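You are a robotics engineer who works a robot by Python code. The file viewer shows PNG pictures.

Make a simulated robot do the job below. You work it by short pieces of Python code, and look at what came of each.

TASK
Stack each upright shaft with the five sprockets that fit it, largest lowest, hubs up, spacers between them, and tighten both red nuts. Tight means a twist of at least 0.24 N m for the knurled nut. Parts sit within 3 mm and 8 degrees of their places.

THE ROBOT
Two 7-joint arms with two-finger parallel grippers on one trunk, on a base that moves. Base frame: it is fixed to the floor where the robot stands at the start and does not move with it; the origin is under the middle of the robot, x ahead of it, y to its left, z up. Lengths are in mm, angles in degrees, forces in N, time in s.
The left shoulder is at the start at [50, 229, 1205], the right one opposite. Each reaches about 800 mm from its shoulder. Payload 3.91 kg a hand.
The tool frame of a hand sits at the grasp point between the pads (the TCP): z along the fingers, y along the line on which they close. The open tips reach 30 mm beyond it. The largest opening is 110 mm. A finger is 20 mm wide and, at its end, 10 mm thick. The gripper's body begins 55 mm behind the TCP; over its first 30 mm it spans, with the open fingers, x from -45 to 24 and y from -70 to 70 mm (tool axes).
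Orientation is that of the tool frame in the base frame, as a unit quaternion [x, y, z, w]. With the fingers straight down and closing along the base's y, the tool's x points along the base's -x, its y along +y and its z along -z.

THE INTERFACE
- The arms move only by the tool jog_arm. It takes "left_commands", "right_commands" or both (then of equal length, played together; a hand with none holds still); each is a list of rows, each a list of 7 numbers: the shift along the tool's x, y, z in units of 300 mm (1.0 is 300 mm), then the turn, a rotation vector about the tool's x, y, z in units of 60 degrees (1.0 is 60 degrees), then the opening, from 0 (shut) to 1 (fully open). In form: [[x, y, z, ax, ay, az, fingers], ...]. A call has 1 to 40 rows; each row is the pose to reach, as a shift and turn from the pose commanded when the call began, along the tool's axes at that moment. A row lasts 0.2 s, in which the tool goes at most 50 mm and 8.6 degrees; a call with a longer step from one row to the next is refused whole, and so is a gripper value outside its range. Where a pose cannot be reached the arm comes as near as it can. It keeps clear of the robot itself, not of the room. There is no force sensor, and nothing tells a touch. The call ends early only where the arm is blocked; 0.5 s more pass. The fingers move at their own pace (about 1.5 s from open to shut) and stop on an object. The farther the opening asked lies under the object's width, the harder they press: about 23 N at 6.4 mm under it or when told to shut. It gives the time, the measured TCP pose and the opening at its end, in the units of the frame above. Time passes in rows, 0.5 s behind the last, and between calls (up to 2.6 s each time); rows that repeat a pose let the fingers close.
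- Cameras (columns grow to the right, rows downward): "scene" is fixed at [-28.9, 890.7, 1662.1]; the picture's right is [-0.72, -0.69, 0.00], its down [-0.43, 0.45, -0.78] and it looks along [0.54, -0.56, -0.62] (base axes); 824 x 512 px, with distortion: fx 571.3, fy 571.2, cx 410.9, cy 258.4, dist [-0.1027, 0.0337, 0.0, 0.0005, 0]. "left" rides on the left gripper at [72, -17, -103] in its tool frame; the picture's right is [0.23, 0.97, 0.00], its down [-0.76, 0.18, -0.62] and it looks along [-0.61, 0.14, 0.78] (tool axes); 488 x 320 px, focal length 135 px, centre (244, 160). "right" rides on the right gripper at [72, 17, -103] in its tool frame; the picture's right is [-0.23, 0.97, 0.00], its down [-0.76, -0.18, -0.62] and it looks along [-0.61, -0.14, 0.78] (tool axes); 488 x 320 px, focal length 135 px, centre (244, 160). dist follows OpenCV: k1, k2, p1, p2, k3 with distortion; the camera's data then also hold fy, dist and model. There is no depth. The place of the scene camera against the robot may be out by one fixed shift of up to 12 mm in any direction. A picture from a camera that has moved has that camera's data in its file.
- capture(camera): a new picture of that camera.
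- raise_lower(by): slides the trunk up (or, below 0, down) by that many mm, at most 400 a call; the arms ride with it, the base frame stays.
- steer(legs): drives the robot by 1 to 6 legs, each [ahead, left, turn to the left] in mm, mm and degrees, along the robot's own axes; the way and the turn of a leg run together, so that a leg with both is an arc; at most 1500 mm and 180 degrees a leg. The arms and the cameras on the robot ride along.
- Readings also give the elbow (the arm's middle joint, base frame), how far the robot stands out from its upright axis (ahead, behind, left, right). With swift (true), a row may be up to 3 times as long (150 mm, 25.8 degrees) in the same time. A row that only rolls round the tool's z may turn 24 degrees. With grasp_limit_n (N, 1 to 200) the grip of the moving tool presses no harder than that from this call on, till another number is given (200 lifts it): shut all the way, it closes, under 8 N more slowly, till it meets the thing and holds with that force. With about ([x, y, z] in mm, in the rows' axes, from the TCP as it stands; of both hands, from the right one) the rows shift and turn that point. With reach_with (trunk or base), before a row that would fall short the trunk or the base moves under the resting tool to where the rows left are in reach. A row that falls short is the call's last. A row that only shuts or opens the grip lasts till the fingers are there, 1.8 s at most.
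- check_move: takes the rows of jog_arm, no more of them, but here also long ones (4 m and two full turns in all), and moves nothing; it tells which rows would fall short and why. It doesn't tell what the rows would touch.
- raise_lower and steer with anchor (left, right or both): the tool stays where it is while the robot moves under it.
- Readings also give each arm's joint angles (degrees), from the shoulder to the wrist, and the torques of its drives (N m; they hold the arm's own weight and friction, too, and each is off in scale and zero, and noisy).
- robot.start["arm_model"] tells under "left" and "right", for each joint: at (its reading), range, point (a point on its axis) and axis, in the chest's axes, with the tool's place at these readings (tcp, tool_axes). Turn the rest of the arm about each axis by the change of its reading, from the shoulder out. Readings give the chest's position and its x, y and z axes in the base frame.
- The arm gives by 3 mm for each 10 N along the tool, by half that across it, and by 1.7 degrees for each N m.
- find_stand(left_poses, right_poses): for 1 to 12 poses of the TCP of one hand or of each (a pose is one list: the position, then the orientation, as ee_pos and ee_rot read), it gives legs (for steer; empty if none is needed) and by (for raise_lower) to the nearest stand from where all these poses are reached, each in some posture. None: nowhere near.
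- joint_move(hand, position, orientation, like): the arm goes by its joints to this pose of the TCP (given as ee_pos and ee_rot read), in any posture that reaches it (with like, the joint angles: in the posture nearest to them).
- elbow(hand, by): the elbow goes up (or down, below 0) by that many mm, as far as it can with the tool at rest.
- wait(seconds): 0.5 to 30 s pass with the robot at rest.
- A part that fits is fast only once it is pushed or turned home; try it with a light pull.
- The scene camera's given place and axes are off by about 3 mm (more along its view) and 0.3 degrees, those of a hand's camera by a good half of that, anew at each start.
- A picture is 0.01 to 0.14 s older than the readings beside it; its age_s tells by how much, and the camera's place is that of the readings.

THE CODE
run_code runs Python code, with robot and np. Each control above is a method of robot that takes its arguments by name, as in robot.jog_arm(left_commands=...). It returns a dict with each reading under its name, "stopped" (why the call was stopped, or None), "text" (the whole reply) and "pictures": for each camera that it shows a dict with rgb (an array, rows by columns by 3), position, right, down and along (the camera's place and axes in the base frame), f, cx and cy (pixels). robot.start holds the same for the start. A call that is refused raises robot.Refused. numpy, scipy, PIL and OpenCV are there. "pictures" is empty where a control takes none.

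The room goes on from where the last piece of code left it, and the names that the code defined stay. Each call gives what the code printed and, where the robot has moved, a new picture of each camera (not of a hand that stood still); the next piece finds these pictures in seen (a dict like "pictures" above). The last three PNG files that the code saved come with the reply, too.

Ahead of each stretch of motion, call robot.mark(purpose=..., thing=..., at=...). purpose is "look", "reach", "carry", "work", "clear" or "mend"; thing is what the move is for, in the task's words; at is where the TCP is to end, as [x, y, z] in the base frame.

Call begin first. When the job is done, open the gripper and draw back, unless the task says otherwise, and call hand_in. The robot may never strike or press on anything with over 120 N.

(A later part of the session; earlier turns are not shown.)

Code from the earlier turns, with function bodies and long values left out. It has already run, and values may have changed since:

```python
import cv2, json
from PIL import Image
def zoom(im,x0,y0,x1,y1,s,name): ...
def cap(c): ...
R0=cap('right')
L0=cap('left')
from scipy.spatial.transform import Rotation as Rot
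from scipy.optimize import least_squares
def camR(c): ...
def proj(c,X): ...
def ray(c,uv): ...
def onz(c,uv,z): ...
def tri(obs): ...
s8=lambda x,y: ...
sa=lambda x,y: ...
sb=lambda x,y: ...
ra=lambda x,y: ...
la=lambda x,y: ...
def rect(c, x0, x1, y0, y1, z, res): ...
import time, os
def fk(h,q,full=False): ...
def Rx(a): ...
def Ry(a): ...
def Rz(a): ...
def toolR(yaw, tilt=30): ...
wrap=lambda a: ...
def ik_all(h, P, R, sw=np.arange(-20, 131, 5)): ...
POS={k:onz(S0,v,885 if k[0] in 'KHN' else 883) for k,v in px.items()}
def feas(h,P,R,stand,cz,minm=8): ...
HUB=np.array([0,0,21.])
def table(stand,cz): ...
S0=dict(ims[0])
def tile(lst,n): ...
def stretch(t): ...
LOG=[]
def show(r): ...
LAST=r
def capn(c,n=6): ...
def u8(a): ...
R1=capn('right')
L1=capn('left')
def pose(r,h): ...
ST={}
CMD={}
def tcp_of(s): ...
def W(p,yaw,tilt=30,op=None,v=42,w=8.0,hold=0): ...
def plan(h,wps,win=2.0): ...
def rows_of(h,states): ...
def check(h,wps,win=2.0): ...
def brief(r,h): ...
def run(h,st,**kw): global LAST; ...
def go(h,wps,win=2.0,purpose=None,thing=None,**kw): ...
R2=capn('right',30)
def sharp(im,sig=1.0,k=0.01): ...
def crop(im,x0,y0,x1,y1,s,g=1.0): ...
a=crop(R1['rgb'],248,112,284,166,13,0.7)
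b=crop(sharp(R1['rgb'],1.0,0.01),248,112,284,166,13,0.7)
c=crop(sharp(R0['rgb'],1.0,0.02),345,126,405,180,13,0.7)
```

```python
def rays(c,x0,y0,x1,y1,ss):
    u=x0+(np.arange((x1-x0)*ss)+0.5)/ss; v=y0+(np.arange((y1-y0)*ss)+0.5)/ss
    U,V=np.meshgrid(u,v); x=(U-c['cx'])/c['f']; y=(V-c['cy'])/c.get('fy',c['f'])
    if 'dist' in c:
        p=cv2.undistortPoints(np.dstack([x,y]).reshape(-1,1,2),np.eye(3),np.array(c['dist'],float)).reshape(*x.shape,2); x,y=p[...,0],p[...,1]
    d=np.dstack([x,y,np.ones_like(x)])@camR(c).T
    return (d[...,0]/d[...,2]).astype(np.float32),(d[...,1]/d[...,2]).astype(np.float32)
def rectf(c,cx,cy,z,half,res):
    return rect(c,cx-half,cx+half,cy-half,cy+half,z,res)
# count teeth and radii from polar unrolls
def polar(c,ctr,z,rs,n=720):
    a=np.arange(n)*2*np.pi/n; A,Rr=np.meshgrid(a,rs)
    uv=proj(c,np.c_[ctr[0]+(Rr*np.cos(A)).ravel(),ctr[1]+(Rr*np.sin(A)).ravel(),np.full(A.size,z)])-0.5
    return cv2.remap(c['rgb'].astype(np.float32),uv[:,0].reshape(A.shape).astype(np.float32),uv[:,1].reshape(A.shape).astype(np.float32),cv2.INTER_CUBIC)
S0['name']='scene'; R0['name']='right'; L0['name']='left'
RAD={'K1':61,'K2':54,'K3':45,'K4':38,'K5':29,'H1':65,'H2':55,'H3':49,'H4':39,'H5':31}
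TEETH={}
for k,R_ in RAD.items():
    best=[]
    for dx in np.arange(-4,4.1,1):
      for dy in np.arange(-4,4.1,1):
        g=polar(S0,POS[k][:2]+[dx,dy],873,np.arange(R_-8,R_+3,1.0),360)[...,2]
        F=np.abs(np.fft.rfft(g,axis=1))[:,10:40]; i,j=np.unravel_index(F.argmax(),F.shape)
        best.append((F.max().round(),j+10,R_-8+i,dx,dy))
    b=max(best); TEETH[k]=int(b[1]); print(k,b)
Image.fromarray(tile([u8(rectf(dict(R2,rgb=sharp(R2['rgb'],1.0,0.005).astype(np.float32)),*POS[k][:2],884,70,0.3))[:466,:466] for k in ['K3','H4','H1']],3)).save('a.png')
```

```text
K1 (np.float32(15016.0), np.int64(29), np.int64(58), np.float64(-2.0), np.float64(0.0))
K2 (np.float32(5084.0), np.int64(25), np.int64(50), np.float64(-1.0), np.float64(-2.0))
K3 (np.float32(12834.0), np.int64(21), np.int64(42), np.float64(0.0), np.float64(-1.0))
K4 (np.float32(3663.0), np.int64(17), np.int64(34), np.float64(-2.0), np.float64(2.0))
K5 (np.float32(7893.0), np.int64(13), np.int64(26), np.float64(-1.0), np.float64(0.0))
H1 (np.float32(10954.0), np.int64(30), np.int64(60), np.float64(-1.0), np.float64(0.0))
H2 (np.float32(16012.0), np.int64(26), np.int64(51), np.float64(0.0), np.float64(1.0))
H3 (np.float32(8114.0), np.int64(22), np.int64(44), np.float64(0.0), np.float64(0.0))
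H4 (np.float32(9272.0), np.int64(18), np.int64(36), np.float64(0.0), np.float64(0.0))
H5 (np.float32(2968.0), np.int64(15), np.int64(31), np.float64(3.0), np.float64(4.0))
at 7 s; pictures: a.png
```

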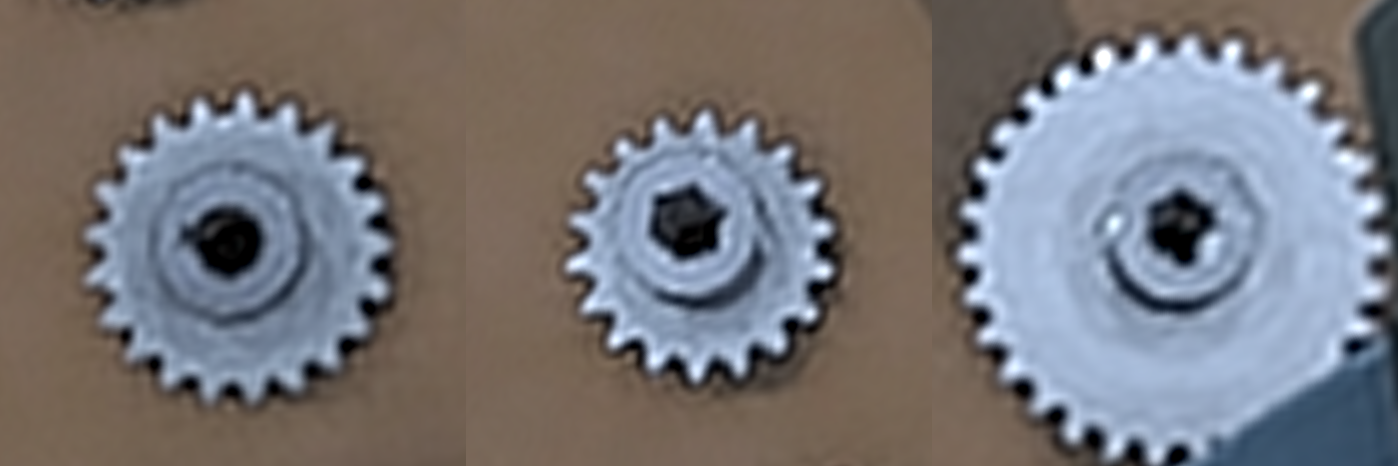

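```python
TEETH['H5']=14
DIM=dict(tp=5.,th=17.,rh=20.,rs=18.,ts=14.,rb=10.4,kw=3.2,kr=13.4,ha=10.4,tip=3.5,root=4.2,rn=18.,tn=16.,rnb=5.)
def sd_bore(kind,x,y,D):
    if kind=='key': return np.minimum(np.hypot(x,y)-D['rb'],np.maximum(np.maximum(np.abs(y)-D['kw'],x-D['kr']),-x))
    if kind=='hex': return np.maximum(np.abs(y),np.abs(x)*0.8660254+np.abs(y)*0.5)-D['ha']   # vertex on +x
    return np.hypot(x,y)-D['rnb']
def sd_teeth(N,x,y,D,ph=0):
    rp=12.7/(2*np.sin(np.pi/N)); r=np.hypot(x,y); a=np.arctan2(y,x)-ph
    p=2*np.pi/N; t=np.abs((a+p/2)%p-p/2)*r
    ro,ri=rp+D['tip'],rp-D['root']
    hw=D.get('w1',0.9)+(ro-r)*D.get('sl',0.36)
    return np.minimum(r-ri,np.maximum(r-ro,(t-hw)*0.94))
kindof=lambda k:{'K':'key','Y':'key','H':'hex','B':'hex','N':'nut'}[k[0]]
heightof=lambda k,D=None:(D or DIM)[{'K':'th','H':'th','Y':'ts','B':'ts','N':'tn'}[k[0]]]
class Patch:
    def __init__(s,c,ctr,rad,ss=3,mask=None,zs=(0,-17)):
        s.c=c; a=np.linspace(0,2*np.pi,24)
        uv=np.vstack([proj(c,np.c_[ctr[0]+rad*np.cos(a),ctr[1]+rad*np.sin(a),np.full(24,ctr[2]+dz)]) for dz in zs])
        H,Wd=c['rgb'].shape[:2]
        x0,y0=np.maximum(np.floor(uv.min(0))-3,0).astype(int); x1,y1=np.minimum(np.ceil(uv.max(0))+3,[Wd,H]).astype(int)
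        s.box=(x0,y0,x1,y1); s.ss=ss; s.dx,s.dy=rays(c,x0,y0,x1,y1,ss)
        m=np.zeros((H,Wd),np.uint8); cv2.fillConvexPoly(m,cv2.convexHull((uv-0.5).round().astype(np.int32)),1)
        if mask is not None: m=m&mask
        s.m=m[y0:y1,x0:x1]>0; s.img=c['rgb'][y0:y1,x0:x1].astype(np.float32)
        s.eps=np.linalg.norm(c['position']-ctr)/c['f']/ss*1.2
        yy,xx=np.mgrid[y0:y1,x0:x1]; s.gx=((xx-xx.mean())/(x1-x0)).astype(np.float32); s.gy=((yy-yy.mean())/(y1-y0)).astype(np.float32)
    def at(s,z,x,y,th=0):
        p=s.c['position']; X=s.dx*np.float32(z-p[2])+np.float32(p[0]-x); Y=s.dy*np.float32(z-p[2])+np.float32(p[1]-y)
        co,si=np.float32(np.cos(np.radians(th))),np.float32(np.sin(np.radians(th))); return co*X+si*Y,-si*X+co*Y
    def soft(s,d): return np.clip(0.5-d/s.eps,0,1).astype(np.float32)
    def down(s,m,sig):
        m=cv2.resize(m.astype(np.float32),None,fx=1/s.ss,fy=1/s.ss,interpolation=cv2.INTER_AREA)
        return cv2.GaussianBlur(m,(9,9),sig,borderType=cv2.BORDER_REPLICATE)
    def solve(s,layers,sig,grad=()):
        B=[s.down(m,sig) for m in layers]
        B=B+[B[i]*g for i in grad for g in (s.gx,s.gy)]
        A=np.stack([b[s.m] for b in B],1).astype(np.float64); Y=s.img[s.m].astype(np.float64)
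        co=np.linalg.solve(A.T@A+1e-3*np.eye(A.shape[1]),A.T@Y); s.B=B; s.co=co
        return (A@co-Y).ravel()
    def picture(s,sc=6):
        M=np.stack(s.B,-1)@s.co; M=np.where(s.m[...,None],M,0)
        t=np.hstack([s.img,M,np.where(s.m[...,None],128+2*(s.img-M),0)])
        return u8(cv2.resize(t.astype(np.float32),None,fx=sc,fy=sc,interpolation=cv2.INTER_CUBIC))
def part_layers(p,k,x,y,zt,th,D,teeth=True,ph=0):
    kind=kindof(k); h=heightof(k,D); ro={'K':D['rh'],'H':D['rh'],'Y':D['rs'],'B':D['rs'],'N':D['rn']}[k[0]]
    X,Y=p.at(zt,x,y,th); outer=p.soft(np.hypot(X,Y)-ro); bore=p.soft(sd_bore(kind,X,Y,D)); top=outer*(1-bore)
    Xb,Yb=p.at(zt-h,x,y,th); floor=bore*p.soft(sd_bore(kind,Xb,Yb,D)); wall=bore-floor
    hs=h-D['tp'] if k[0] in 'KH' else h
    X2,Y2=p.at(zt-hs,x,y,th); ex,ey=X2-X,Y2-Y; t=np.clip(-(X*ex+Y*ey)/(ex*ex+ey*ey+1e-6),0,1)
    dside=np.hypot(X+t*ex,Y+t*ey)-ro; body=p.soft(dside); side=np.clip(body-outer,0,1); rest=1-body
    ao=rest*np.exp(-np.maximum(np.hypot(X2,Y2)-ro,0)/7)
    if k[0] not in 'KH' or not teeth: return [top,wall,floor,side,rest,ao],(0,3,4,5)
    N=TEETH[k]; d1=sd_teeth(N,X2,Y2,D,ph); pl=p.soft(d1)
    d2=np.minimum(d1,np.minimum(sd_teeth(N,(X2+Xb)/2,(Y2+Yb)/2,D,ph),sd_teeth(N,Xb,Yb,D,ph))); pl2=p.soft(d2)
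    rp=12.7/(2*np.sin(np.pi/N)); ao2=(1-pl2)*np.exp(-np.maximum(np.hypot(Xb,Yb)-rp+4,0)/6)
    return [top,wall,floor,side,rest*pl,ao*pl,rest*(pl2-pl),rest*(1-pl2),rest*ao2],(0,3,4,5,7,8)
def outer_r(k): return 12.7/(2*np.sin(np.pi/TEETH[k]))+3.5 if k[0] in 'KH' else 18.
def lsq(f,p0,step,nit=15):
    p0=np.array(p0,float); step=np.array(step,float)
    def jac(p): return np.stack([(f(p+np.eye(len(p))[i]*step[i])-f(p-np.eye(len(p))[i]*step[i]))/(2*step[i]) for i in range(len(p))],1)
    o=least_squares(f,p0,jac=jac,x_scale=step,loss='soft_l1',f_scale=10,max_nfev=nit); f(o.x); return o.x,float(np.sqrt(np.mean(o.fun**2)))
SIG={'scene':0.5,'right':1.1,'left':1.1}
def fit_part(c,k,x,y,zt,th,free=(),mask=None,teeth=True,scan=None,margin=6,fz=False):
    p=Patch(c,np.array([x,y,zt]),(outer_r(k) if teeth else 20)+margin,mask=mask)
    def f(v):
        D=dict(DIM); D.update(zip(free,v[4:])); 
        L,g=part_layers(p,k,v[0],v[1],v[3] if fz else zt,v[2],D,teeth,D.get('ph',0))
        return np.r_[p.solve(L,D.get('sig',SIG[c['name']]),g),0 if fz else v[3]-zt]
    dflt=dict(DIM,sig=SIG[c['name']],ph=0,w1=DIM.get('w1',.9),sl=DIM.get('sl',.36))
    v=np.r_[x,y,th,zt,[dflt[n] for n in free]]; step=np.r_[.15,.15,.3,.3,[0.003 if n=='ph' else 0.02 if n in('sig','sl') else .1 for n in free]]
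    if scan is not None:
        cs=[np.sum(f(np.r_[v[:2],a,v[3:]])**2) for a in scan]; v[2]=scan[int(np.argmin(cs))]
    v,rms=lsq(f,v,step); return v,rms,p
t=time.time(); pics=[]
for k,x,y,th in [('K3',677,399,87),('H4',794,440,-2)]:
    fr=('sig','rh','tip','root','w1','sl')+(('rb','kw','kr') if k[0]=='K' else ('ha','ph','th','tp'))
    v,rms,p=fit_part(R2,k,x,y,885,th,scan=np.arange(th-8,th+8,1.))
    v,rms,p=fit_part(R2,k,v[0],v[1],885,v[2],free=fr); print(k,v[:4],dict(zip(fr,v[4:].round(2))),rms,time.time()-t); pics.append(p.picture(8))
Image.fromarray(pics[0]).save('a.png'); Image.fromarray(pics[1]).save('b.png')
```

```text
K3 [676.23 401.97  83.44 885.  ] {'sig': np.float64(0.77), 'rh': np.float64(21.25), 'tip': np.float64(5.21), 'root': np.float64(1.53), 'w1': np.float64(1.26), 'sl': np.float64(0.56), 'rb': np.float64(10.47), 'kw': np.float64(2.29), 'kr': np.float64(14.27)} 4.864614311241858 6.750755310058594
H4 [797.21 443.22 -10.76 885.  ] {'sig': np.float64(0.77), 'rh': np.float64(20.59), 'tip': np.float64(5.19), 'root': np.float64(551.55), 'w1': np.float64(1.2), 'sl': np.float64(0.55), 'ha': np.float64(10.31), 'ph': np.float64(0.16), 'th': np.float64(18.48), 'tp': np.float64(5.58)} 5.561510354201658 11.790846824645996
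at 7 s; pictures: a.png, b.png
```

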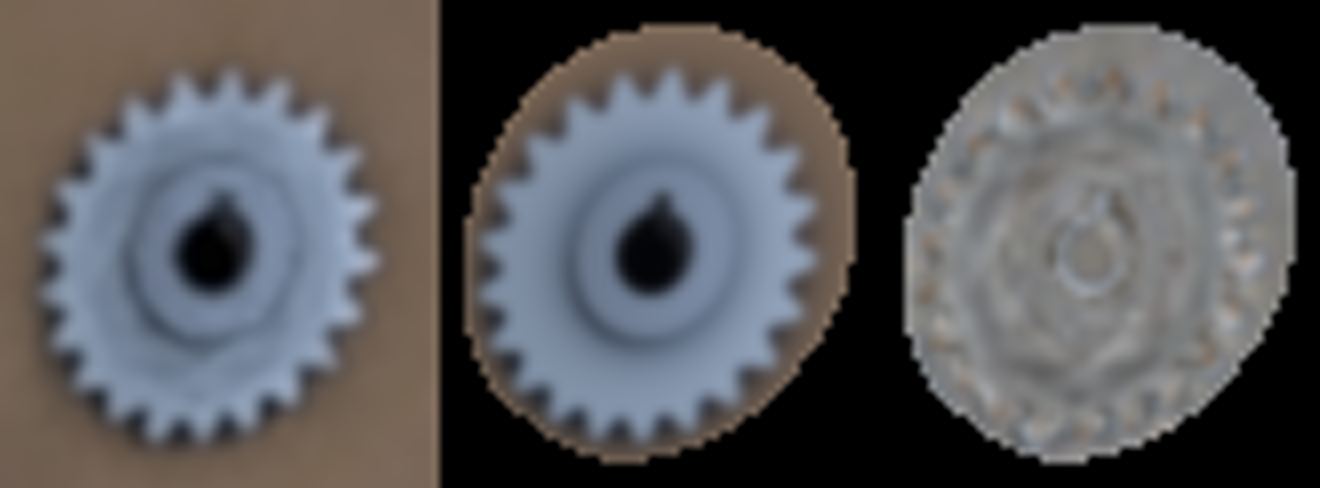

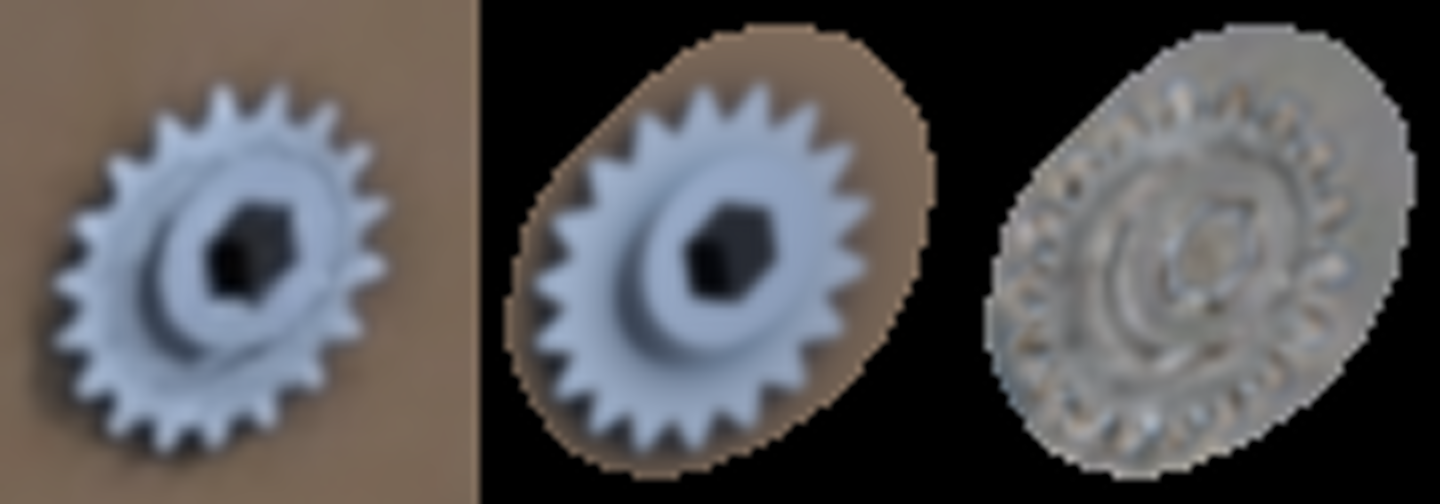

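```python
def sd_bore(kind,x,y,D):
    if kind=='key': return np.minimum(np.hypot(x,y)-D['rb'],np.maximum(np.maximum(np.abs(y)-D['kw'],x-D['kr']),-x))
    if kind=='hex': return np.maximum(np.abs(x),np.abs(y)*0.8660254+np.abs(x)*0.5)-D['ha']   # flat normal on +x
    return np.hypot(x,y)-D['rnb']
GAM=[2.2]
def _solve(s,layers,sig,grad=()):
    g=GAM[0]
    B=[s.down(m,sig) for m in layers]
    B=B+[B[i]*gg for i in grad for gg in (s.gx,s.gy)]
    A=np.stack([b[s.m] for b in B],1).astype(np.float64); Y0=np.maximum(s.img[s.m].astype(np.float64),0)/255; Y=Y0**g
    w=(Y0.mean(1)+0.1)**(1-g); Aw=A*w[:,None]
    co=np.linalg.solve(Aw.T@Aw+1e-3*np.eye(A.shape[1]),Aw.T@(Y*w[:,None])); s.B=B; s.co=co
    return (255/g*(A@co-Y)*w[:,None]).ravel()
def _picture(s,sc=6):
    M=255*np.maximum(np.stack(s.B,-1)@s.co,0)**(1/GAM[0]); M=np.where(s.m[...,None],M,0)
    t=np.hstack([s.img,M,np.where(s.m[...,None],128+2*(s.img-M),0)])
    return u8(cv2.resize(t.astype(np.float32),None,fx=sc,fy=sc,interpolation=cv2.INTER_CUBIC))
Patch.solve=_solve; Patch.picture=_picture
DIM.update(tip=4.5,root=4.0,w1=1.2,sl=0.5,rh=20.5,th=18,tp=5.5)
for g in [1.0,2.2]:
  GAM[0]=g
  for c,k,x,y,th in [(R2,'K3',676.2,402,83.4),(R2,'H4',797.2,443.2,19.2),(S0,'K5',614.5,552.6,-62),(S0,'H2',477.3,537.5,0)]:
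    fr=('sig','rh','tip','w1','sl')+(('rb','kw','kr') if k[0]=='K' else ('ha',))+(('th','tp') if k!='K3' else ())
    v,rms,p=fit_part(c,k,x,y,885,th,scan=np.arange(th-8,th+8,1.) if k!='H2' else np.arange(0,180,1.))
    v,rms,p=fit_part(c,k,v[0],v[1],885,v[2],free=fr); print(g,k,v[:4],{a:float(b) for a,b in zip(fr,v[4:].round(2))},round(rms,2))
```

```text
1.0 K3 [676.26 402.01  83.44 885.  ] {'sig': 0.78, 'rh': 21.24, 'tip': 5.6, 'w1': 0.83, 'sl': 0.65, 'rb': 10.48, 'kw': 2.24, 'kr': 14.29} 4.83
1.0 H4 [797.21 443.22  18.18 885.  ] {'sig': 0.77, 'rh': 20.58, 'tip': 5.16, 'w1': 1.22, 'sl': 0.55, 'ha': 10.31, 'th': 18.58, 'tp': 5.7} 5.58
1.0 K5 [613.55 553.01 -58.17 885.  ] {'sig': 0.51, 'rh': 19.97, 'tip': 2.98, 'w1': 1.32, 'sl': 0.25, 'rb': 11.08, 'kw': 3.45, 'kr': 14.82, 'th': 18.82, 'tp': 6.78} 8.78
1.0 H2 [477.04 538.09  60.3  885.  ] {'sig': 0.47, 'rh': 19.89, 'tip': 3.44, 'w1': 0.55, 'sl': 0.48, 'ha': 10.71, 'th': 18.93, 'tp': 6.83} 7.9
2.2 K3 [676.25 402.05  83.46 885.  ] {'sig': 0.73, 'rh': 21.21, 'tip': 5.56, 'w1': 0.18, 'sl': 0.67, 'rb': 11.58, 'kw': 3.35, 'kr': 14.74} 3.91
2.2 H4 [797.07 443.12  18.18 885.  ] {'sig': 0.72, 'rh': 20.41, 'tip': 4.97, 'w1': 0.54, 'sl': 0.58, 'ha': 11.08, 'th': 18.88, 'tp': 6.39} 4.52
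2.2 K5 [613.49 553.02 -58.37 885.  ] {'sig': 0.46, 'rh': 19.65, 'tip': 2.81, 'w1': 0.68, 'sl': 0.34, 'rb': 11.66, 'kw': 3.76, 'kr': 15.31, 'th': 20.51, 'tp': 8.52} 6.49
2.2 H2 [477.04 538.08  60.28 885.  ] {'sig': 0.44, 'rh': 19.78, 'tip': 3.24, 'w1': 0.3, 'sl': 0.45, 'ha': 11.13, 'th': 20.6, 'tp': 8.52} 6.26
at 7 s; pictures: none, as the robot has not moved
```

```python
GAM[0]=2.2
DIM.update(tip=3.6,root=4.2,w1=0.6,sl=0.45,rh=20,th=19.5,tp=7.2,rb=11.5,kw=3.5,kr=14.8,ha=11.1); SIG.update(scene=0.45,right=0.73,left=0.8)
TH0={'K1':100,'K2':58,'K3':85,'K4':195,'K5':-58,'Y1':155,'Y2':-64,'Y3':142,'Y4':117,'H1':30,'H2':0,'H3':20,'H4':18,'H5':0,'B1':0,'B2':40,'B3':15,'B4':30,'N1':0,'N2':0}
FS={}; pics=[]
for k in POS:
    if k in('N1',): continue
    mask=np.ones(S0['rgb'].shape[:2],np.uint8)
    if k=='H5': mask[:,:438]=0
    scan=np.arange(0,360,2.) if k in('K4','K2','Y4') else np.arange(TH0[k]-20,TH0[k]+20,1.5) if kindof(k)=='key' else np.arange(0,180,1.5) if k[0]=='H' else np.arange(0,60,4.)
    x,y=POS[k][:2]
    if k=='H5': x,y=653,97
    v,rms,p=fit_part(S0,k,x,y,POS[k][2],0,scan=scan,mask=mask)
    v,rms,p=fit_part(S0,k,v[0],v[1],POS[k][2],0,scan=scan,mask=mask)
    FS[k]=v; print(k,v,round(rms,1)); t=p.picture(4); pics.append(cv2.resize(t,(480,130)))
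Image.fromarray(tile(pics,3)).save('a.png')
```

```text
K1 [736.42 602.45  98.15 885.  ] 8.7
K2 [523.5  -45.62  34.07 885.  ] 5.2
K3 [679.07 400.11 100.76 885.  ] 8.5
K4 [688.2   -3.66 129.81 885.  ] 9.7
K5 [613.64 552.89 -58.39 885.  ] 7.2
H1 [778.05 256.87  31.3  885.  ] 8.2
H2 [477.2  537.98 171.04 885.  ] 8.0
H3 [825.41  86.74 157.66 885.  ] 13.2
H4 [794.61 439.58  78.31 885.  ] 8.6
H5 [650.69 101.49 112.49 885.  ] 5.0
Y1 [690.86 720.06 157.5  883.  ] 7.2
Y2 [616.71 653.01 -63.97 883.  ] 7.1
Y3 [426.37 209.95 142.02 883.  ] 4.3
Y4 [882.62 -35.17 110.23 883.  ] 4.6
B1 [481.45 660.68  51.82 883.  ] 4.1
B2 [548.53  84.19  37.92 883.  ] 3.6
B3 [445.62  98.09   2.71 883.  ] 2.6
B4 [793.77 -72.13  25.74 883.  ] 4.1
N2 [701.95 -79.21  52.   885.  ] 4.5
at 7 s; pictures: a.png
```

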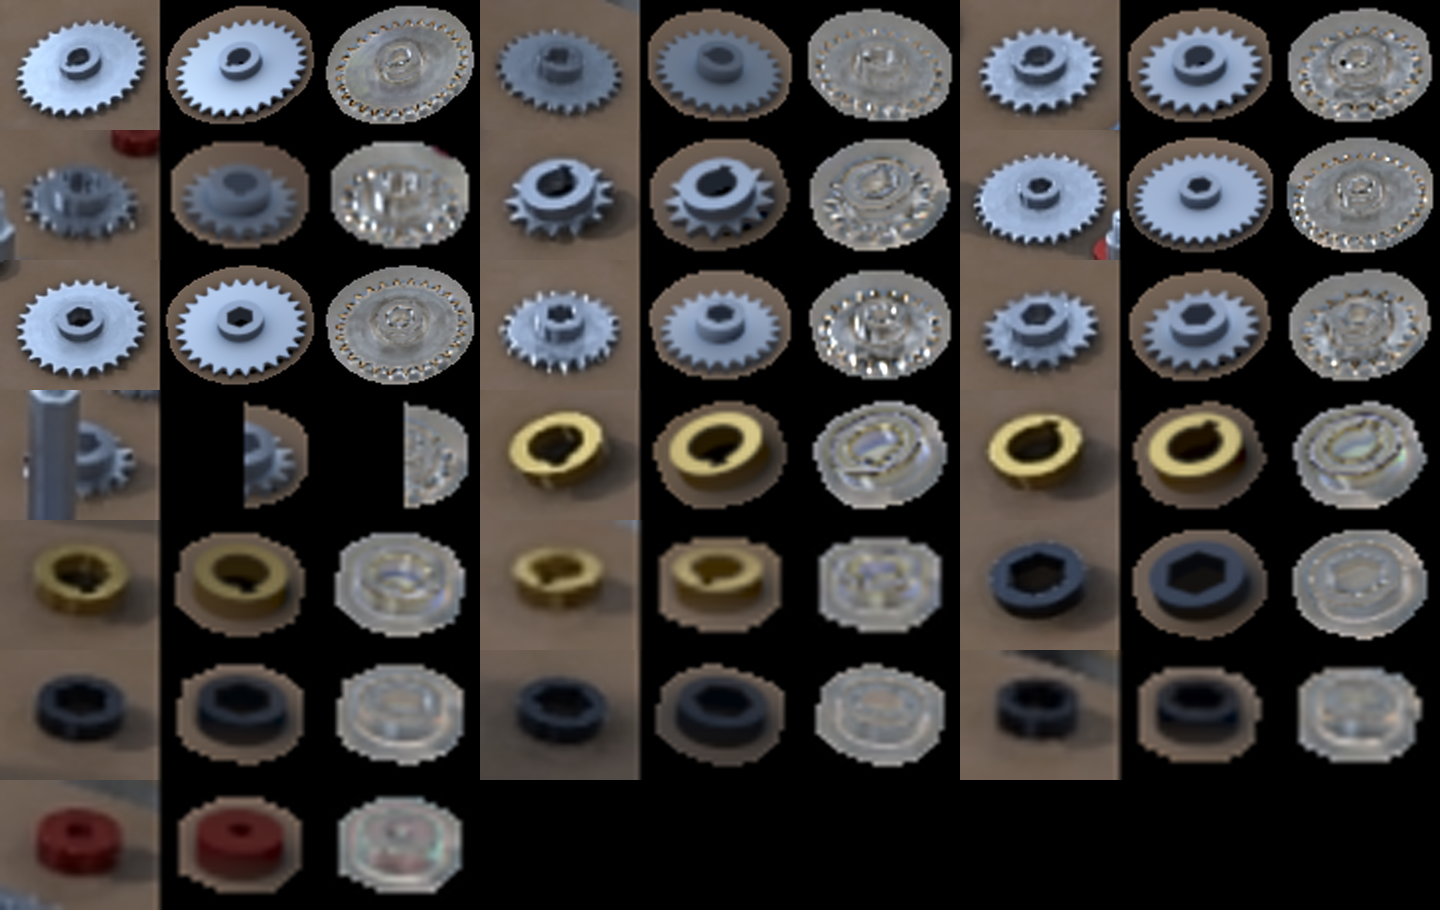

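```python
R0['rgb']=R0['rgb'].astype(np.float32)
VIEWS={'S0':S0,'R0':R0,'R1':R1,'R2':R2,'L1':L1}
OBS=[('S0',k,proj(S0,[v[0],v[1],v[3]])[0],0.15 if k not in('H5','K4') else 0.5) for k,v in FS.items()]
FS['N1']=np.r_[POS['N1'][:2],0,885]
for vn,ks in [('R0',['H2','K2','K5','B1','Y1','Y2','B2','B3','H5']),('R1',['H2','K2','B1','B2','B3','Y3','N1','H1','N2']),('R2',['K3','H4','H1','H2']),('L1',['K2','H2','B3','B2','Y3','K4','K5','Y2','B1'])]:
    c=VIEWS[vn]
    for k in ks:
        x,y,th,z=FS[k]; mask=None
        if vn=='R2' and k=='H1':
            mask=np.ones((320,488),np.uint8); cv2.fillPoly(mask,[np.array([[280,130],[297,138],[312,164],[380,156],[380,200],[280,200]])],0)
        v,rms,p=fit_part(c,k,x,y,z,th,mask=mask,margin=5); v,rms,p=fit_part(c,k,v[0],v[1],z,v[2],mask=mask,margin=5)
        print(vn,k,v[:2]-[x,y],round(v[2]-th,1),round(rms,1)); OBS.append((vn,k,proj(c,[v[0],v[1],z])[0],0.15 if vn=='R2' else 0.25))
def adj(c,d):
    # d: shift and small turn in the camera's own axes
    R=camR(c); Rn=R@Rot.from_rotvec(np.radians(d[3:6])).as_matrix()
    return dict(c,position=c['position']+R@d[:3],right=Rn[:,0],down=Rn[:,1],along=Rn[:,2])
keys=sorted(FS); vns=list(VIEWS)
def unpack(v):
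    M={'scene':v[0:6],'right':v[6:12],'left':v[12:18]}; zt,zs,zn=v[18:21]; o=21
    N={n:v[o+6*i:o+6*i+6] for i,n in enumerate(vns)}; o+=6*len(vns)
    X={k:np.r_[v[o+2*i:o+2*i+2],zt if k[0] in 'KH' else zs if k[0] in 'YB' else zn] for i,k in enumerate(keys)}
    return M,N,X
def res(v):
    M,N,X=unpack(v); C={n:adj(VIEWS[n],M[VIEWS[n]['name']]+N[n]) for n in vns}
    r=[(proj(C[n],X[k])[0]-uv)/s for n,k,uv,s in OBS]
    r+=[M['scene']/[7,7,7,.3,.3,.3],M['right']/[1.2,1.2,1.5,.2,.2,.2],M['left']/[1.2,1.2,1.5,.2,.2,.2]]+[N[n]/([.5,.5,.5,.08,.08,.08] if n[0]!='S' else [1e-3]*6) for n in vns]
    return np.concatenate(r)
v0=np.r_[np.zeros(18),885,883,885,np.zeros(6*len(vns)),np.concatenate([FS[k][:2] for k in keys])]
o=least_squares(res,v0,loss='soft_l1'); M,N,X=unpack(o.x); sd=np.sqrt(np.diag(np.linalg.inv(o.jac.T@o.jac)))
print(M,N,o.x[18:21],sd[:21],np.sqrt(np.mean(o.fun**2)))
for k in keys: print(k,X[k])
```

```text
R0 H2 [ 0.25 12.84] 13.6 5.0
R0 K2 [ 3.1  -4.06] 0.5 4.9
R0 K5 [ 1.74 -2.81] 0.3 15.7
R0 B1 [0.13 8.95] -51.4 3.3
R0 Y1 [3.44 7.54] -0.4 2.9
R0 Y2 [2.54 5.85] 30.6 3.8
R0 B2 [ 4.06 -5.65] -72.0 2.4
R0 B3 [ 2.47 -4.04] 22.2 2.3
R0 H5 [6.32 0.  ] -1.1 6.7
R1 H2 [-3.42  5.1 ] -0.3 4.2
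R1 K2 [ -0.45 -16.44] -14.2 3.4
R1 B1 [-2.42  3.88] 0.2 2.6
R1 B2 [  2.25 -12.99] -23.2 2.2
R1 B3 [ -1.46 -11.28] 61.2 2.0
R1 Y3 [-3.16 -9.4 ] -2.0 2.7
R1 N1 [-8.73 -6.85] -25094.5 7.7
R1 H1 [ 4.46 -5.07] 0.7 10.5
R1 N2 [  6.64 -17.6 ] 180487.2 2.5
R2 K3 [-2.15  2.71] -0.2 6.1
R2 H4 [2.47 3.66] -0.2 6.5
R2 H1 [ 2.48 -4.02] -0.3 6.6
R2 H2 [-12.42   8.22] 12.3 7.6
L1 K2 [  4.45 -14.89] -1.3 11.9
L1 H2 [ 3.46 -0.53] -0.0 4.5
L1 B3 [-7.04 -0.84] 15.4 3.6
L1 B2 [  8.18 -14.32] -63.6 1.8
L1 Y3 [  3.18 -10.16] 7.6 3.9
L1 K4 [ 12.45 -15.67] 3.7 6.2
L1 K5 [7.72 0.36] 4.0 2.9
L1 Y2 [ 6.75 -0.12] 6.1 2.0
L1 B1 [ 1.33 -0.28] 6.2 1.9
{'scene': array([ 6.61, -3.81, -6.98,  0.28, -0.08,  0.01]), 'right': array([-0.35, -0.26,  0.83, -0.18,  0.1 ,  0.09]), 'left': array([-0.06,  0.2 , -0.3 ,  0.08, -0.04, -0.03])} {'S0': array([ 0., -0., -0.,  0., -0.,  0.]), 'R0': array([-0.03, -0.04, -0.09, -0.02,  0.03, -0.01]), 'R1': array([ 0.03, -0.05,  0.4 , -0.03,  0.01, -0.01]), 'R2': array([-0.07,  0.05, -0.15,  0.03, -0.03,  0.04]), 'L1': array([-0.01,  0.03, -0.03,  0.01, -0.01, -0.  ])} [898.93 893.11 897.06] [2.78 2.89 2.86 0.13 0.14 0.1  0.91 1.03 1.33 0.14 0.1  0.11 1.08 1.11 1.3  0.14 0.13 0.13 1.73 1.79 5.9 ] 1.882095421871738
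B1 [477.88 656.79 893.11]
B2 [547.34  78.04 893.11]
B3 [443.56  92.95 893.11]
B4 [794.56 -79.92 893.11]
H1 [773.32 254.45 898.93]
H2 [471.5  535.58 898.93]
H3 [821.6   83.96 898.93]
H4 [789.25 436.95 898.93]
H5 [646.06  99.72 898.93]
K1 [730.43 599.69 898.93]
K2 [519.26 -47.4  898.93]
K3 [673.95 398.11 898.93]
K4 [685.44  -6.31 898.93]
K5 [608.06 550.17 898.93]
N1 [649.18 267.06 897.06]
N2 [700.18 -84.22 897.06]
Y1 [687.99 716.12 893.11]
Y2 [613.84 648.88 893.11]
Y3 [423.93 204.84 893.11]
Y4 [884.07 -43.04 893.11]
at 7 s; pictures: none, as the robot has not moved
```

```python
CA={n:adj(VIEWS[n],M[VIEWS[n]['name']]+N[n]) for n in vns}
s14a=lambda x,y:(368+x/14,250+y/14); s14b=lambda x,y:(414+(x-448)/14,210+y/14)
r2=lambda x,y:(188+x/13,68+y/13); r1=lambda x,y:(110+x/5,60+y/5); r26=lambda x,y:(140+x/6,30+y/6)
print('K collar',tri([(CA['S0'],s14a(245,1018)),(CA['R2'],r2(510,412)),(CA['R1'],r1(765,322)),(CA['R0'],ra(838,391))]))
print('K tip',tri([(CA['S0'],s14a(211,118)),(CA['R2'],r2(135,178))]))
print('K shoulder',tri([(CA['S0'],s14a(216,236)),(CA['R2'],r2(212,230))]))
print('H collar',tri([(CA['S0'],s14b(665,990)),(CA['R2'],r26(598,786)),(CA['R1'],r1(547,370))]))
print('H tip',tri([(CA['S0'],s14b(684,120)),(CA['R1'],r1(505,508))]))
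print('screw',tri([(CA['S0'],s8(120,1052)),(CA['R2'],r26(591,259)),(CA['R1'],r1(837,355))]))
print('screw',tri([(CA['S0'],s8(371,1186)),(CA['R0'],ra(914,315)),(CA['R1'],r1(828,248))]))
def unroll(c,xy,z0,z1,half=22,res=0.1,dz=0.5):
    d=c['position'][:2]-xy; phi=np.arctan2(d[1],d[0]); t=np.array([-np.sin(phi),np.cos(phi)])
    S_,Z=np.meshgrid(np.arange(-half,half,res)+res/2,np.arange(z1,z0,-dz))
    uv=proj(c,np.c_[xy[0]+S_.ravel()*t[0],xy[1]+S_.ravel()*t[1],Z.ravel()])-0.5
    return cv2.remap(c['rgb'].astype(np.float32),uv[:,0].reshape(Z.shape).astype(np.float32),uv[:,1].reshape(Z.shape).astype(np.float32),cv2.INTER_LANCZOS4),np.degrees(phi)
xy=tri([(CA['S0'],s14a(245,1018)),(CA['R2'],r2(510,412))])[0][:2]
L=[]
for n in ['R2','R1','R0']:
    c=dict(CA[n]); c['rgb']=sharp((c['rgb']/255)**2.2,0.75,0.005).clip(0,1)**(1/2.2)*255
    t,phi=unroll(c,xy,830,1100,dz=0.3); t=u8(255*(t.clip(0,255)/255)**0.8).copy(); print(n,phi)
    for s in range(-20,21,5): cv2.line(t,(220+s*10,0),(220+s*10,15),(255,255,0),1)
    L.append(t)
Image.fromarray(np.hstack(L)).save('a.png')
```

```text
K collar (array([539.01, 365.78, 901.6 ]), [[-0.3, -0.1], [-0.5, -0.3], [-0.2, 0.4], [-0.2, -0.2]])
K tip (array([ 537.73,  365.91, 1057.96]), [[-0.1, 0.0], [-0.1, 0.1]])
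K shoulder (array([ 537.8 ,  365.67, 1039.01]), [[-0.0, 0.0], [-0.0, 0.0]])
H collar (array([561.17, 217.93, 903.29]), [[-0.2, -0.3], [0.2, 0.3], [0.2, -0.4]])
H tip (array([ 560.87,  217.37, 1056.57]), [[0.3, 0.3], [0.1, 0.3]])
screw (array([568.01, 417.57, 895.17]), [[-0.1, -0.1], [-0.0, 0.1], [0.0, -0.0]])
screw (array([494.52, 405.53, 894.45]), [[0.2, 0.2], [-0.0, 0.1], [0.1, 0.0]])
R2 -33.43194821658295
R1 -165.14689131843815
R0 -133.71912604211036
at 7 s; pictures: a.png
```

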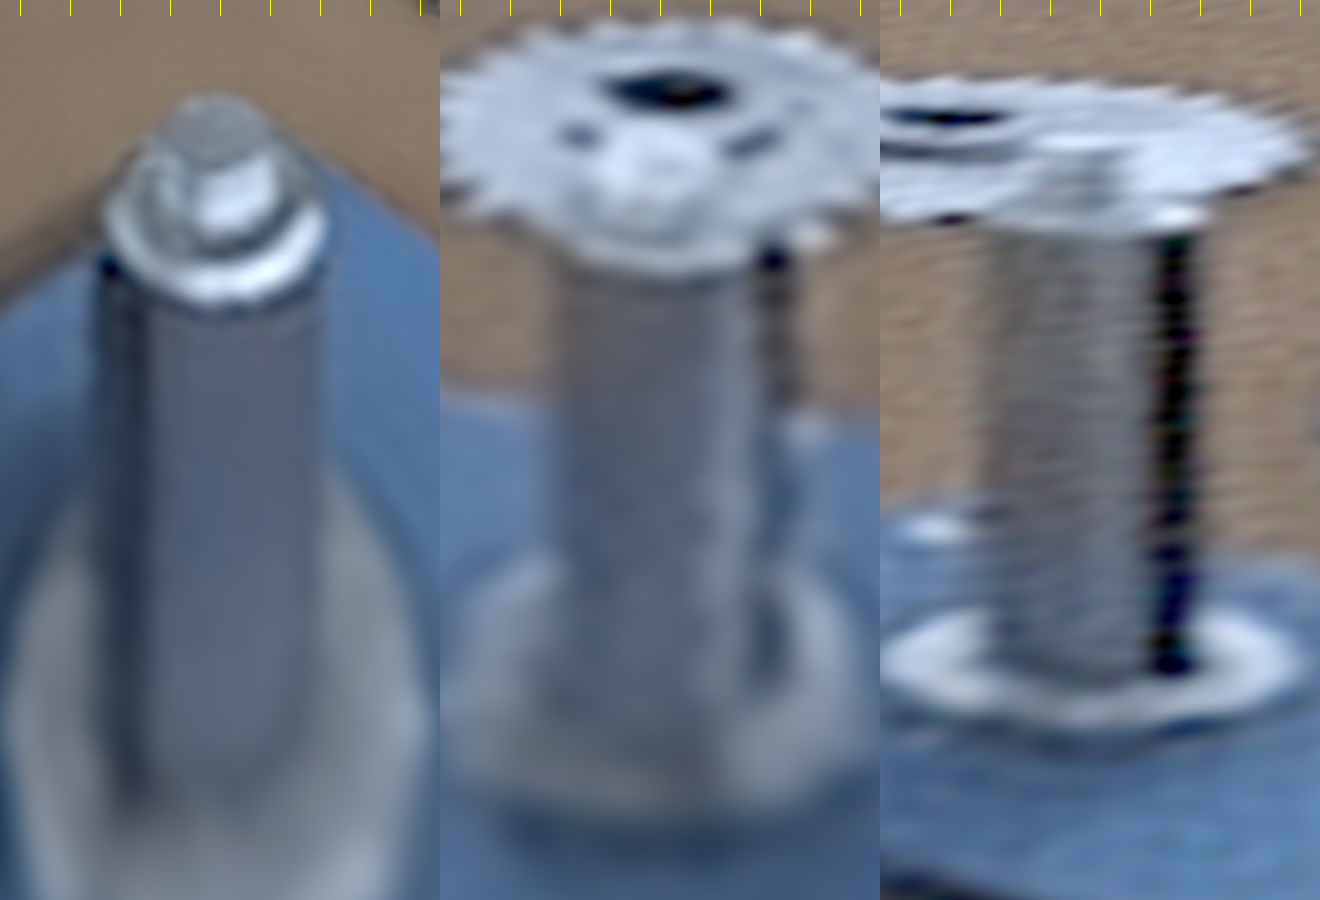

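```python
SH={'K':np.array([538.2,365.8]),'H':np.array([561.0,217.6])}; SANG={'K':-85.,'H':7.5}
ZTIP=1057.; ZCOL=902.; ZTAB=878.
PART={k:np.r_[X[k],FS[k][2]] for k in keys}
PART['N1'][:2]=[655,267]; PART['K3'][3]=83.5; PART['K2'][3]=62.9; PART['K4'][3]=193; PART['H2'][3]=60.3
STACK={'K':[],'H':[]}
BASE=np.array([138.5,252.5,9.45]); CZ=[1204.5]
def boxpts(x0,x1,y0,y1,z0,z1,d=7):
    g=np.stack(np.meshgrid(*[np.linspace(a,b,max(2,int(np.ceil((b-a)/d))+1)) for a,b in[(x0,x1),(y0,y1),(z0,z1)]]),-1).reshape(-1,3)
    return g[(np.isclose(g,[x0,y0,z0])|np.isclose(g,[x1,y1,z1])).any(1)]
_a=np.linspace(0,2*np.pi,30,endpoint=False)
BODY=np.vstack([boxpts(-45,24,-70,70,-85,-55),boxpts(-50,30,-70,70,-115,-85)]+[np.c_[48*np.cos(_a),48*np.sin(_a),np.full(30,z)] for z in range(-115,-171,-10)]+[np.c_[65*np.cos(_a),65*np.sin(_a),np.full(30,z)] for z in range(-160,-231,-14)])
def handpts(h,op):
    s=-1 if h=='left' else 1
    f=np.vstack([boxpts(-10,10,op/2,op/2+10,5,30,5),boxpts(-10,10,op/2,op/2+15,-55,5)]); f2=f*[1,-1,1]
    return np.vstack([f,f2]),np.vstack([BODY,boxpts(62,92,17*s-15,17*s+15,-128,-96)])
def dcyl(p,xy,r,zt):
    a=np.hypot(p[:,0]-xy[0],p[:,1]-xy[1])-r; b=p[:,2]-zt
    return np.where((a>0)&(b>0),np.hypot(a,b),np.maximum(a,b)).min()
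def obstacles(skip=()):
    O=[]
    for s in 'KH':
        O+=[('shaft'+s,SH[s],13.5,ZTIP-18),('stud'+s,SH[s],6,ZTIP)]; z=ZCOL
        for k in STACK[s]:
            if k not in skip: O+=[(k,SH[s],outer_r(k),z+7.5),(k,SH[s],20,z+heightof(k))]
            z+=heightof(k)
    for k,v in PART.items():
        if k in skip or k in STACK['K']+STACK['H']: continue
        O+=[(k,v[:2],outer_r(k),ZTAB+7.5),(k,v[:2],20,v[2])]
    return O
def arm_at(h,s,sw):
    P,R=tcp_of(s); Rb=Rz(BASE[2]); c=np.array([BASE[0],BASE[1],CZ[0]]); o=ik_all(h,Rb.T@(P-c),Rb.T@R,sw)
    return [(m,t,q,Rb@E+c,Rb@Wr+c) for m,t,q,E,Wr in o]
def clearance(h,st,held=None,skip=(),sw=(50,75,100)):
    O=obstacles(tuple(skip)+((held,) if held else ())); out={}
    pts=[ST[h]]+list(st); dense=[a+(b-a)*t for a,b in zip(pts[:-1],pts[1:]) for t in (0.5,1)]
    for i,s in enumerate(dense):
        P,R=tcp_of(s); f,b=handpts(h,40 if held else s[5]); G={'fing':(f@R.T+P,0),'body':(b@R.T+P,0)}
        A=arm_at(h,s,sw)
        if A: G['arm']=(np.vstack([E+(Wr-E)*np.linspace(0,1,16)[:,None] for m,t,q,E,Wr in A]),55)
        if held: G['part']=(np.vstack([s[:3]+np.c_[r*np.cos(_a),r*np.sin(_a),np.full(30,-heightof(held))] for r in np.linspace(18,outer_r(held),4)]),0)
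        for g,(p,r) in G.items():
            for n,xy,rr,zt in O:
                d=dcyl(p,xy,rr,zt)-r
                if d<out.get((g,n),(25,))[0]: out[(g,n)]=(round(float(d)),i//2)
    return out
def swivel(h,r):
    E=np.array(r[h+'_elbow']); A=arm_at(h,ST[h],np.arange(-20,140,1)); return min(A,key=lambda a:np.linalg.norm(a[3]-E))[1]
print('swivel',swivel('right',LAST))
wp=[W([690,272,1080],68,27),W([773,254,965],30,30,58)]
st=check('right',wp); print(clearance('right',st))
```

```text
swivel 92
11 rows: every row is in reach
{}
at 7 s; pictures: scene
```

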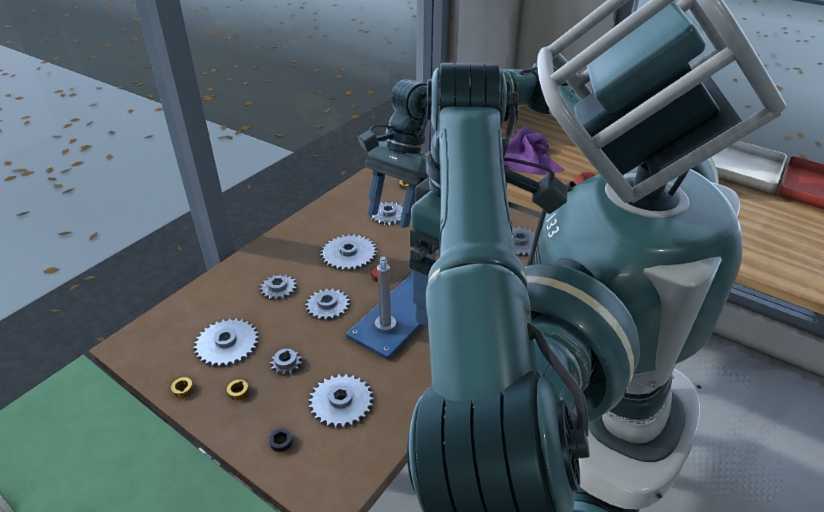

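```python
wp=[W([690,272,1080],68,27),W([773,254,950],31,30,58)]
print(clearance('right',plan('right',wp+[W([773,254,898],31)]),skip=['H1']))
r=go('right',wp,purpose='reach',thing='largest hex sprocket')
R3=capn('right',10); print('swivel',swivel('right',r))
Image.fromarray(crop(R3['rgb'],170,70,320,210,8)).save('a.png')
```

```text
{}
right stop None t 9.1 hub [773.74 254.96 948.9 ] err [ 0.8   0.91 -1.09] rot [ 0.18  0.22 -0.06] w 58.4
   q [88.2, 28.4, -101.0, 80.1, -107.6, 52.9, 38.0] elbow [525.0, -43.2, 1194.4] chest [139.1, 253.5, 1207.3] tq [14.95, -0.06, 6.27, 0.8, -0.23, -0.36, -0.04]
swivel 99
at 9 s; pictures: scene, right, a.png
```

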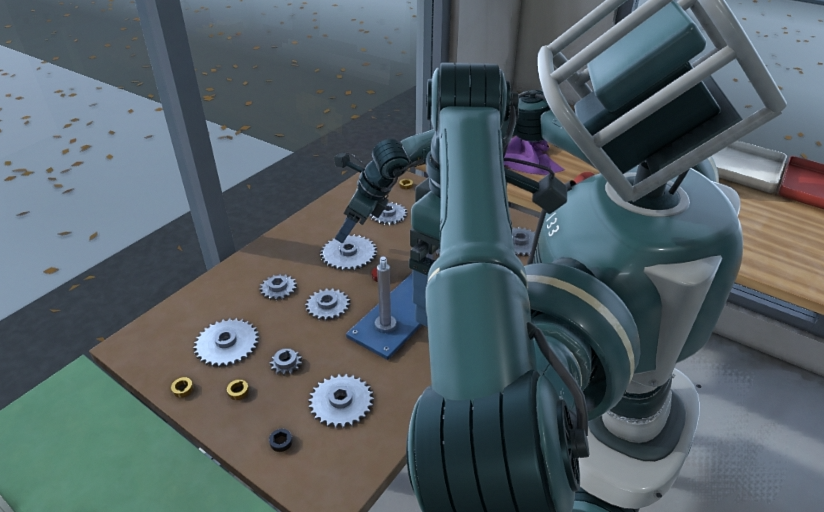

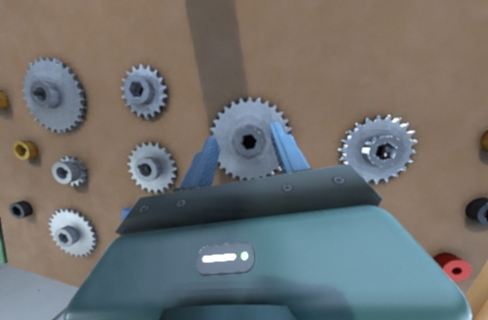

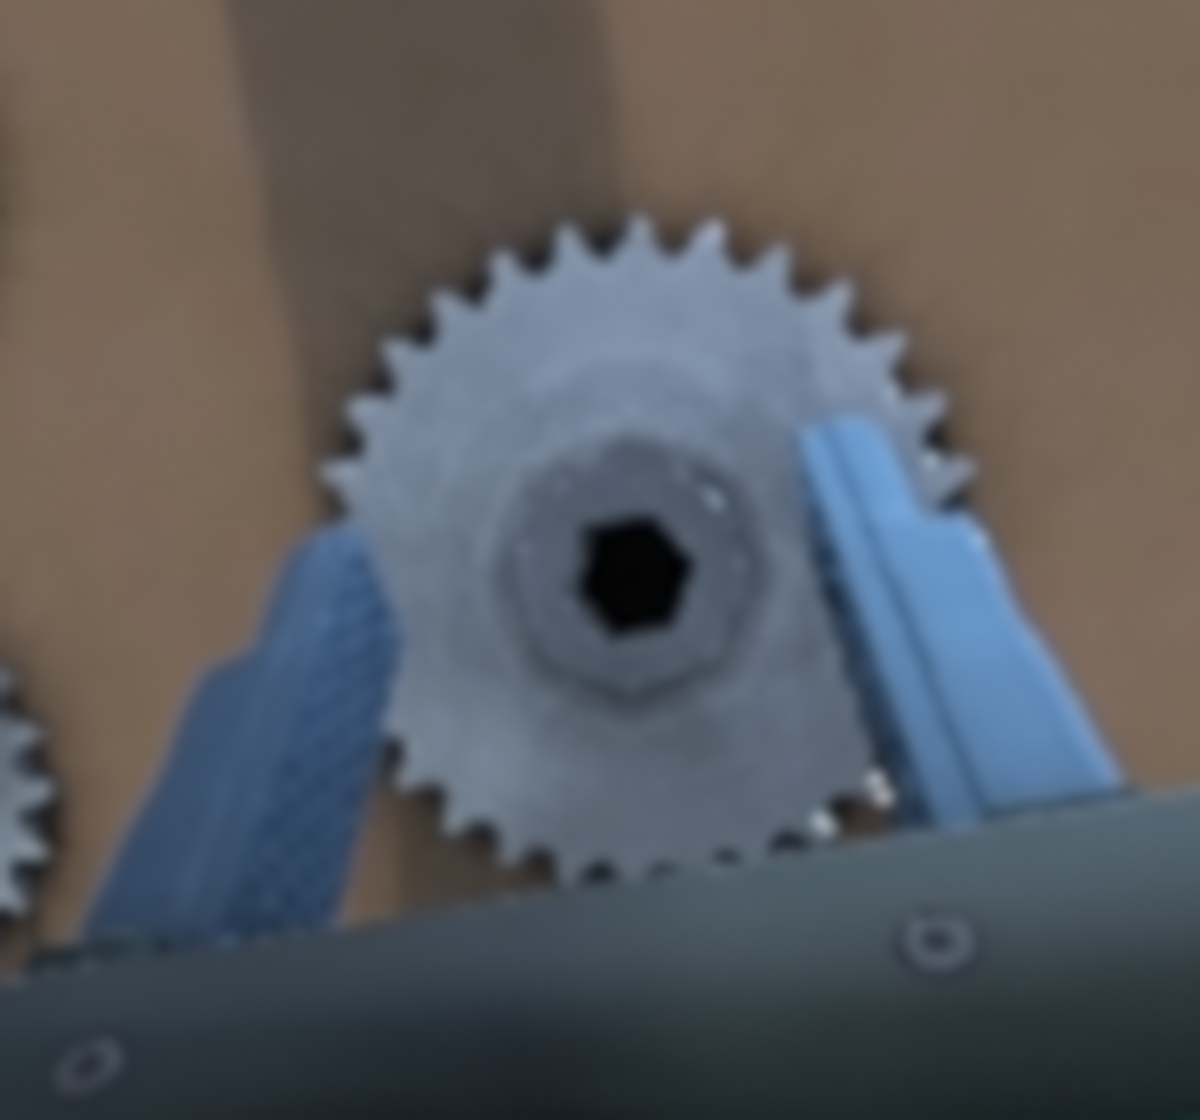

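```python
def cam_in_tool(h):
    s=-1 if h=='left' else 1; a=np.arctan2(17,72)*s
    right=np.array([-np.sin(a),np.cos(a),0]); el=np.arcsin(0.6231)
    along=np.array([-np.sin(el)*np.cos(a),-np.sin(el)*np.sin(a),np.cos(el)]); down=np.cross(along,right)
    return dict(position=np.array([72,17.*s,-103]),right=right,down=down,along=along,f=134.7,cx=244.,cy=160.,name=h)
def handmask(h,op,grow=2):
    c=cam_in_tool(h); m=np.ones((320,488),np.uint8)
    for sg in (1,-1):
        for b in [boxpts(-10,10,op/2,op/2+10,5,30,50),boxpts(-10,10,op/2,op/2+15,-55,6,70)]:
            cv2.fillConvexPoly(m,cv2.convexHull(((proj(c,b*[1,sg,1])-0.5)*16).round().astype(np.int32)),0,shift=4)
    poly=np.array([[380,203],[360,165],[347,166],[140,195],[117,233],[60,320],[478,320]])
    if h=='left': poly=np.c_[487-poly[:,0],poly[:,1]]
    cv2.fillPoly(m,[poly.astype(np.int32)],0)
    return cv2.erode(m,np.ones((2*grow+1,2*grow+1),np.uint8),borderValue=1)
for c,r_ in [(R2,LOG[0][2]),(R3,LOG[1][2]),(R0,robot.start)]:
    P,R=pose(r_,'right'); print(R.T@(c['position']-P),np.degrees(Rot.from_matrix(R.T@camR(c)@camR(cam_in_tool('right')).T).as_rotvec()))
m3=handmask('right',58.4); Image.fromarray(crop(R3['rgb']*(0.5+0.5*m3[...,None]),0,0,488,320,3)).save('a.png')
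DIM.update(rs=18.,ts=14.)
VIEWS['R3']=R3; pics=[]
for k in ['H1','H3','H4','K3','K1','K5','H2','Y2','B1','N2']:
    x,y,z,th=PART[k]
    v,rms,p=fit_part(R3,k,x,y,z,th,mask=m3,margin=5,scan=th+np.arange(-6,6.1,1)); v,rms,p=fit_part(R3,k,v[0],v[1],z,v[2],mask=m3,margin=5)
    print(k,v[:2]-[x,y],round(v[2],1),round(v[2]-th,1),round(rms,1)); OBS.append(('R3',k,proj(R3,[v[0],v[1],z])[0],0.15 if k[0] in 'KH' else 0.3))
    if k in('H1','H4','K1'):
        fr=('sig','rh','tip','w1','sl')+(('rb','kw','kr') if k[0]=='K' else ('ha',))+(('th','tp') if k!='H1' else ())
        v,rms,p=fit_part(R3,k,v[0],v[1],z,v[2],free=fr,mask=m3); print('    ',v[:4],{a:float(b) for a,b in zip(fr,v[4:].round(2))},round(rms,2))
```

```text
[  74.02   18.5  -104.54] [ 0.19 -0.09 -0.2 ]
[  72.98   16.44 -101.51] [ 0.04  0.08 -0.16]
[  71.99   18.   -102.74] [ 0.01  0.12 -0.23]
H1 [0.41 0.33] 31.4 0.1 5.6
     [773.75 254.71  31.45 898.93] {'sig': 0.76, 'rh': 20.27, 'tip': 3.11, 'w1': 0.46, 'sl': 0.58, 'ha': 10.51} 5.55
H3 [0.02 1.26] 157.6 -0.1 13.7
H4 [0.76 0.57] 78.4 0.1 5.2
     [790.05 437.28  78.39 898.93] {'sig': 0.79, 'rh': 20.06, 'tip': 3.15, 'w1': 0.8, 'sl': 0.42, 'ha': 10.58, 'th': 19.86, 'tp': 7.88} 4.9
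K3 [ 0.77 -0.25] 83.7 0.2 4.3
K1 [0.83 1.25] 98.3 0.2 5.3
     [731.6  599.11  98.3  898.93] {'sig': 1.03, 'rh': 22.99, 'tip': 4.1, 'w1': 0.08, 'sl': 0.53, 'rb': 10.83, 'kw': 3.58, 'kr': 16.65, 'th': 18.14, 'tp': 6.9} 4.97
K5 [1.54 0.24] -58.0 0.4 4.7
H2 [ 2.12 -0.17] 60.6 0.3 4.8
Y2 [ 1.97 -0.12] -64.2 -0.2 4.7
B1 [2.2  0.03] 50.9 -0.9 4.6
N2 [3.56 4.63] 45651.1 45599.1 11.7
at 9 s; pictures: a.png
```

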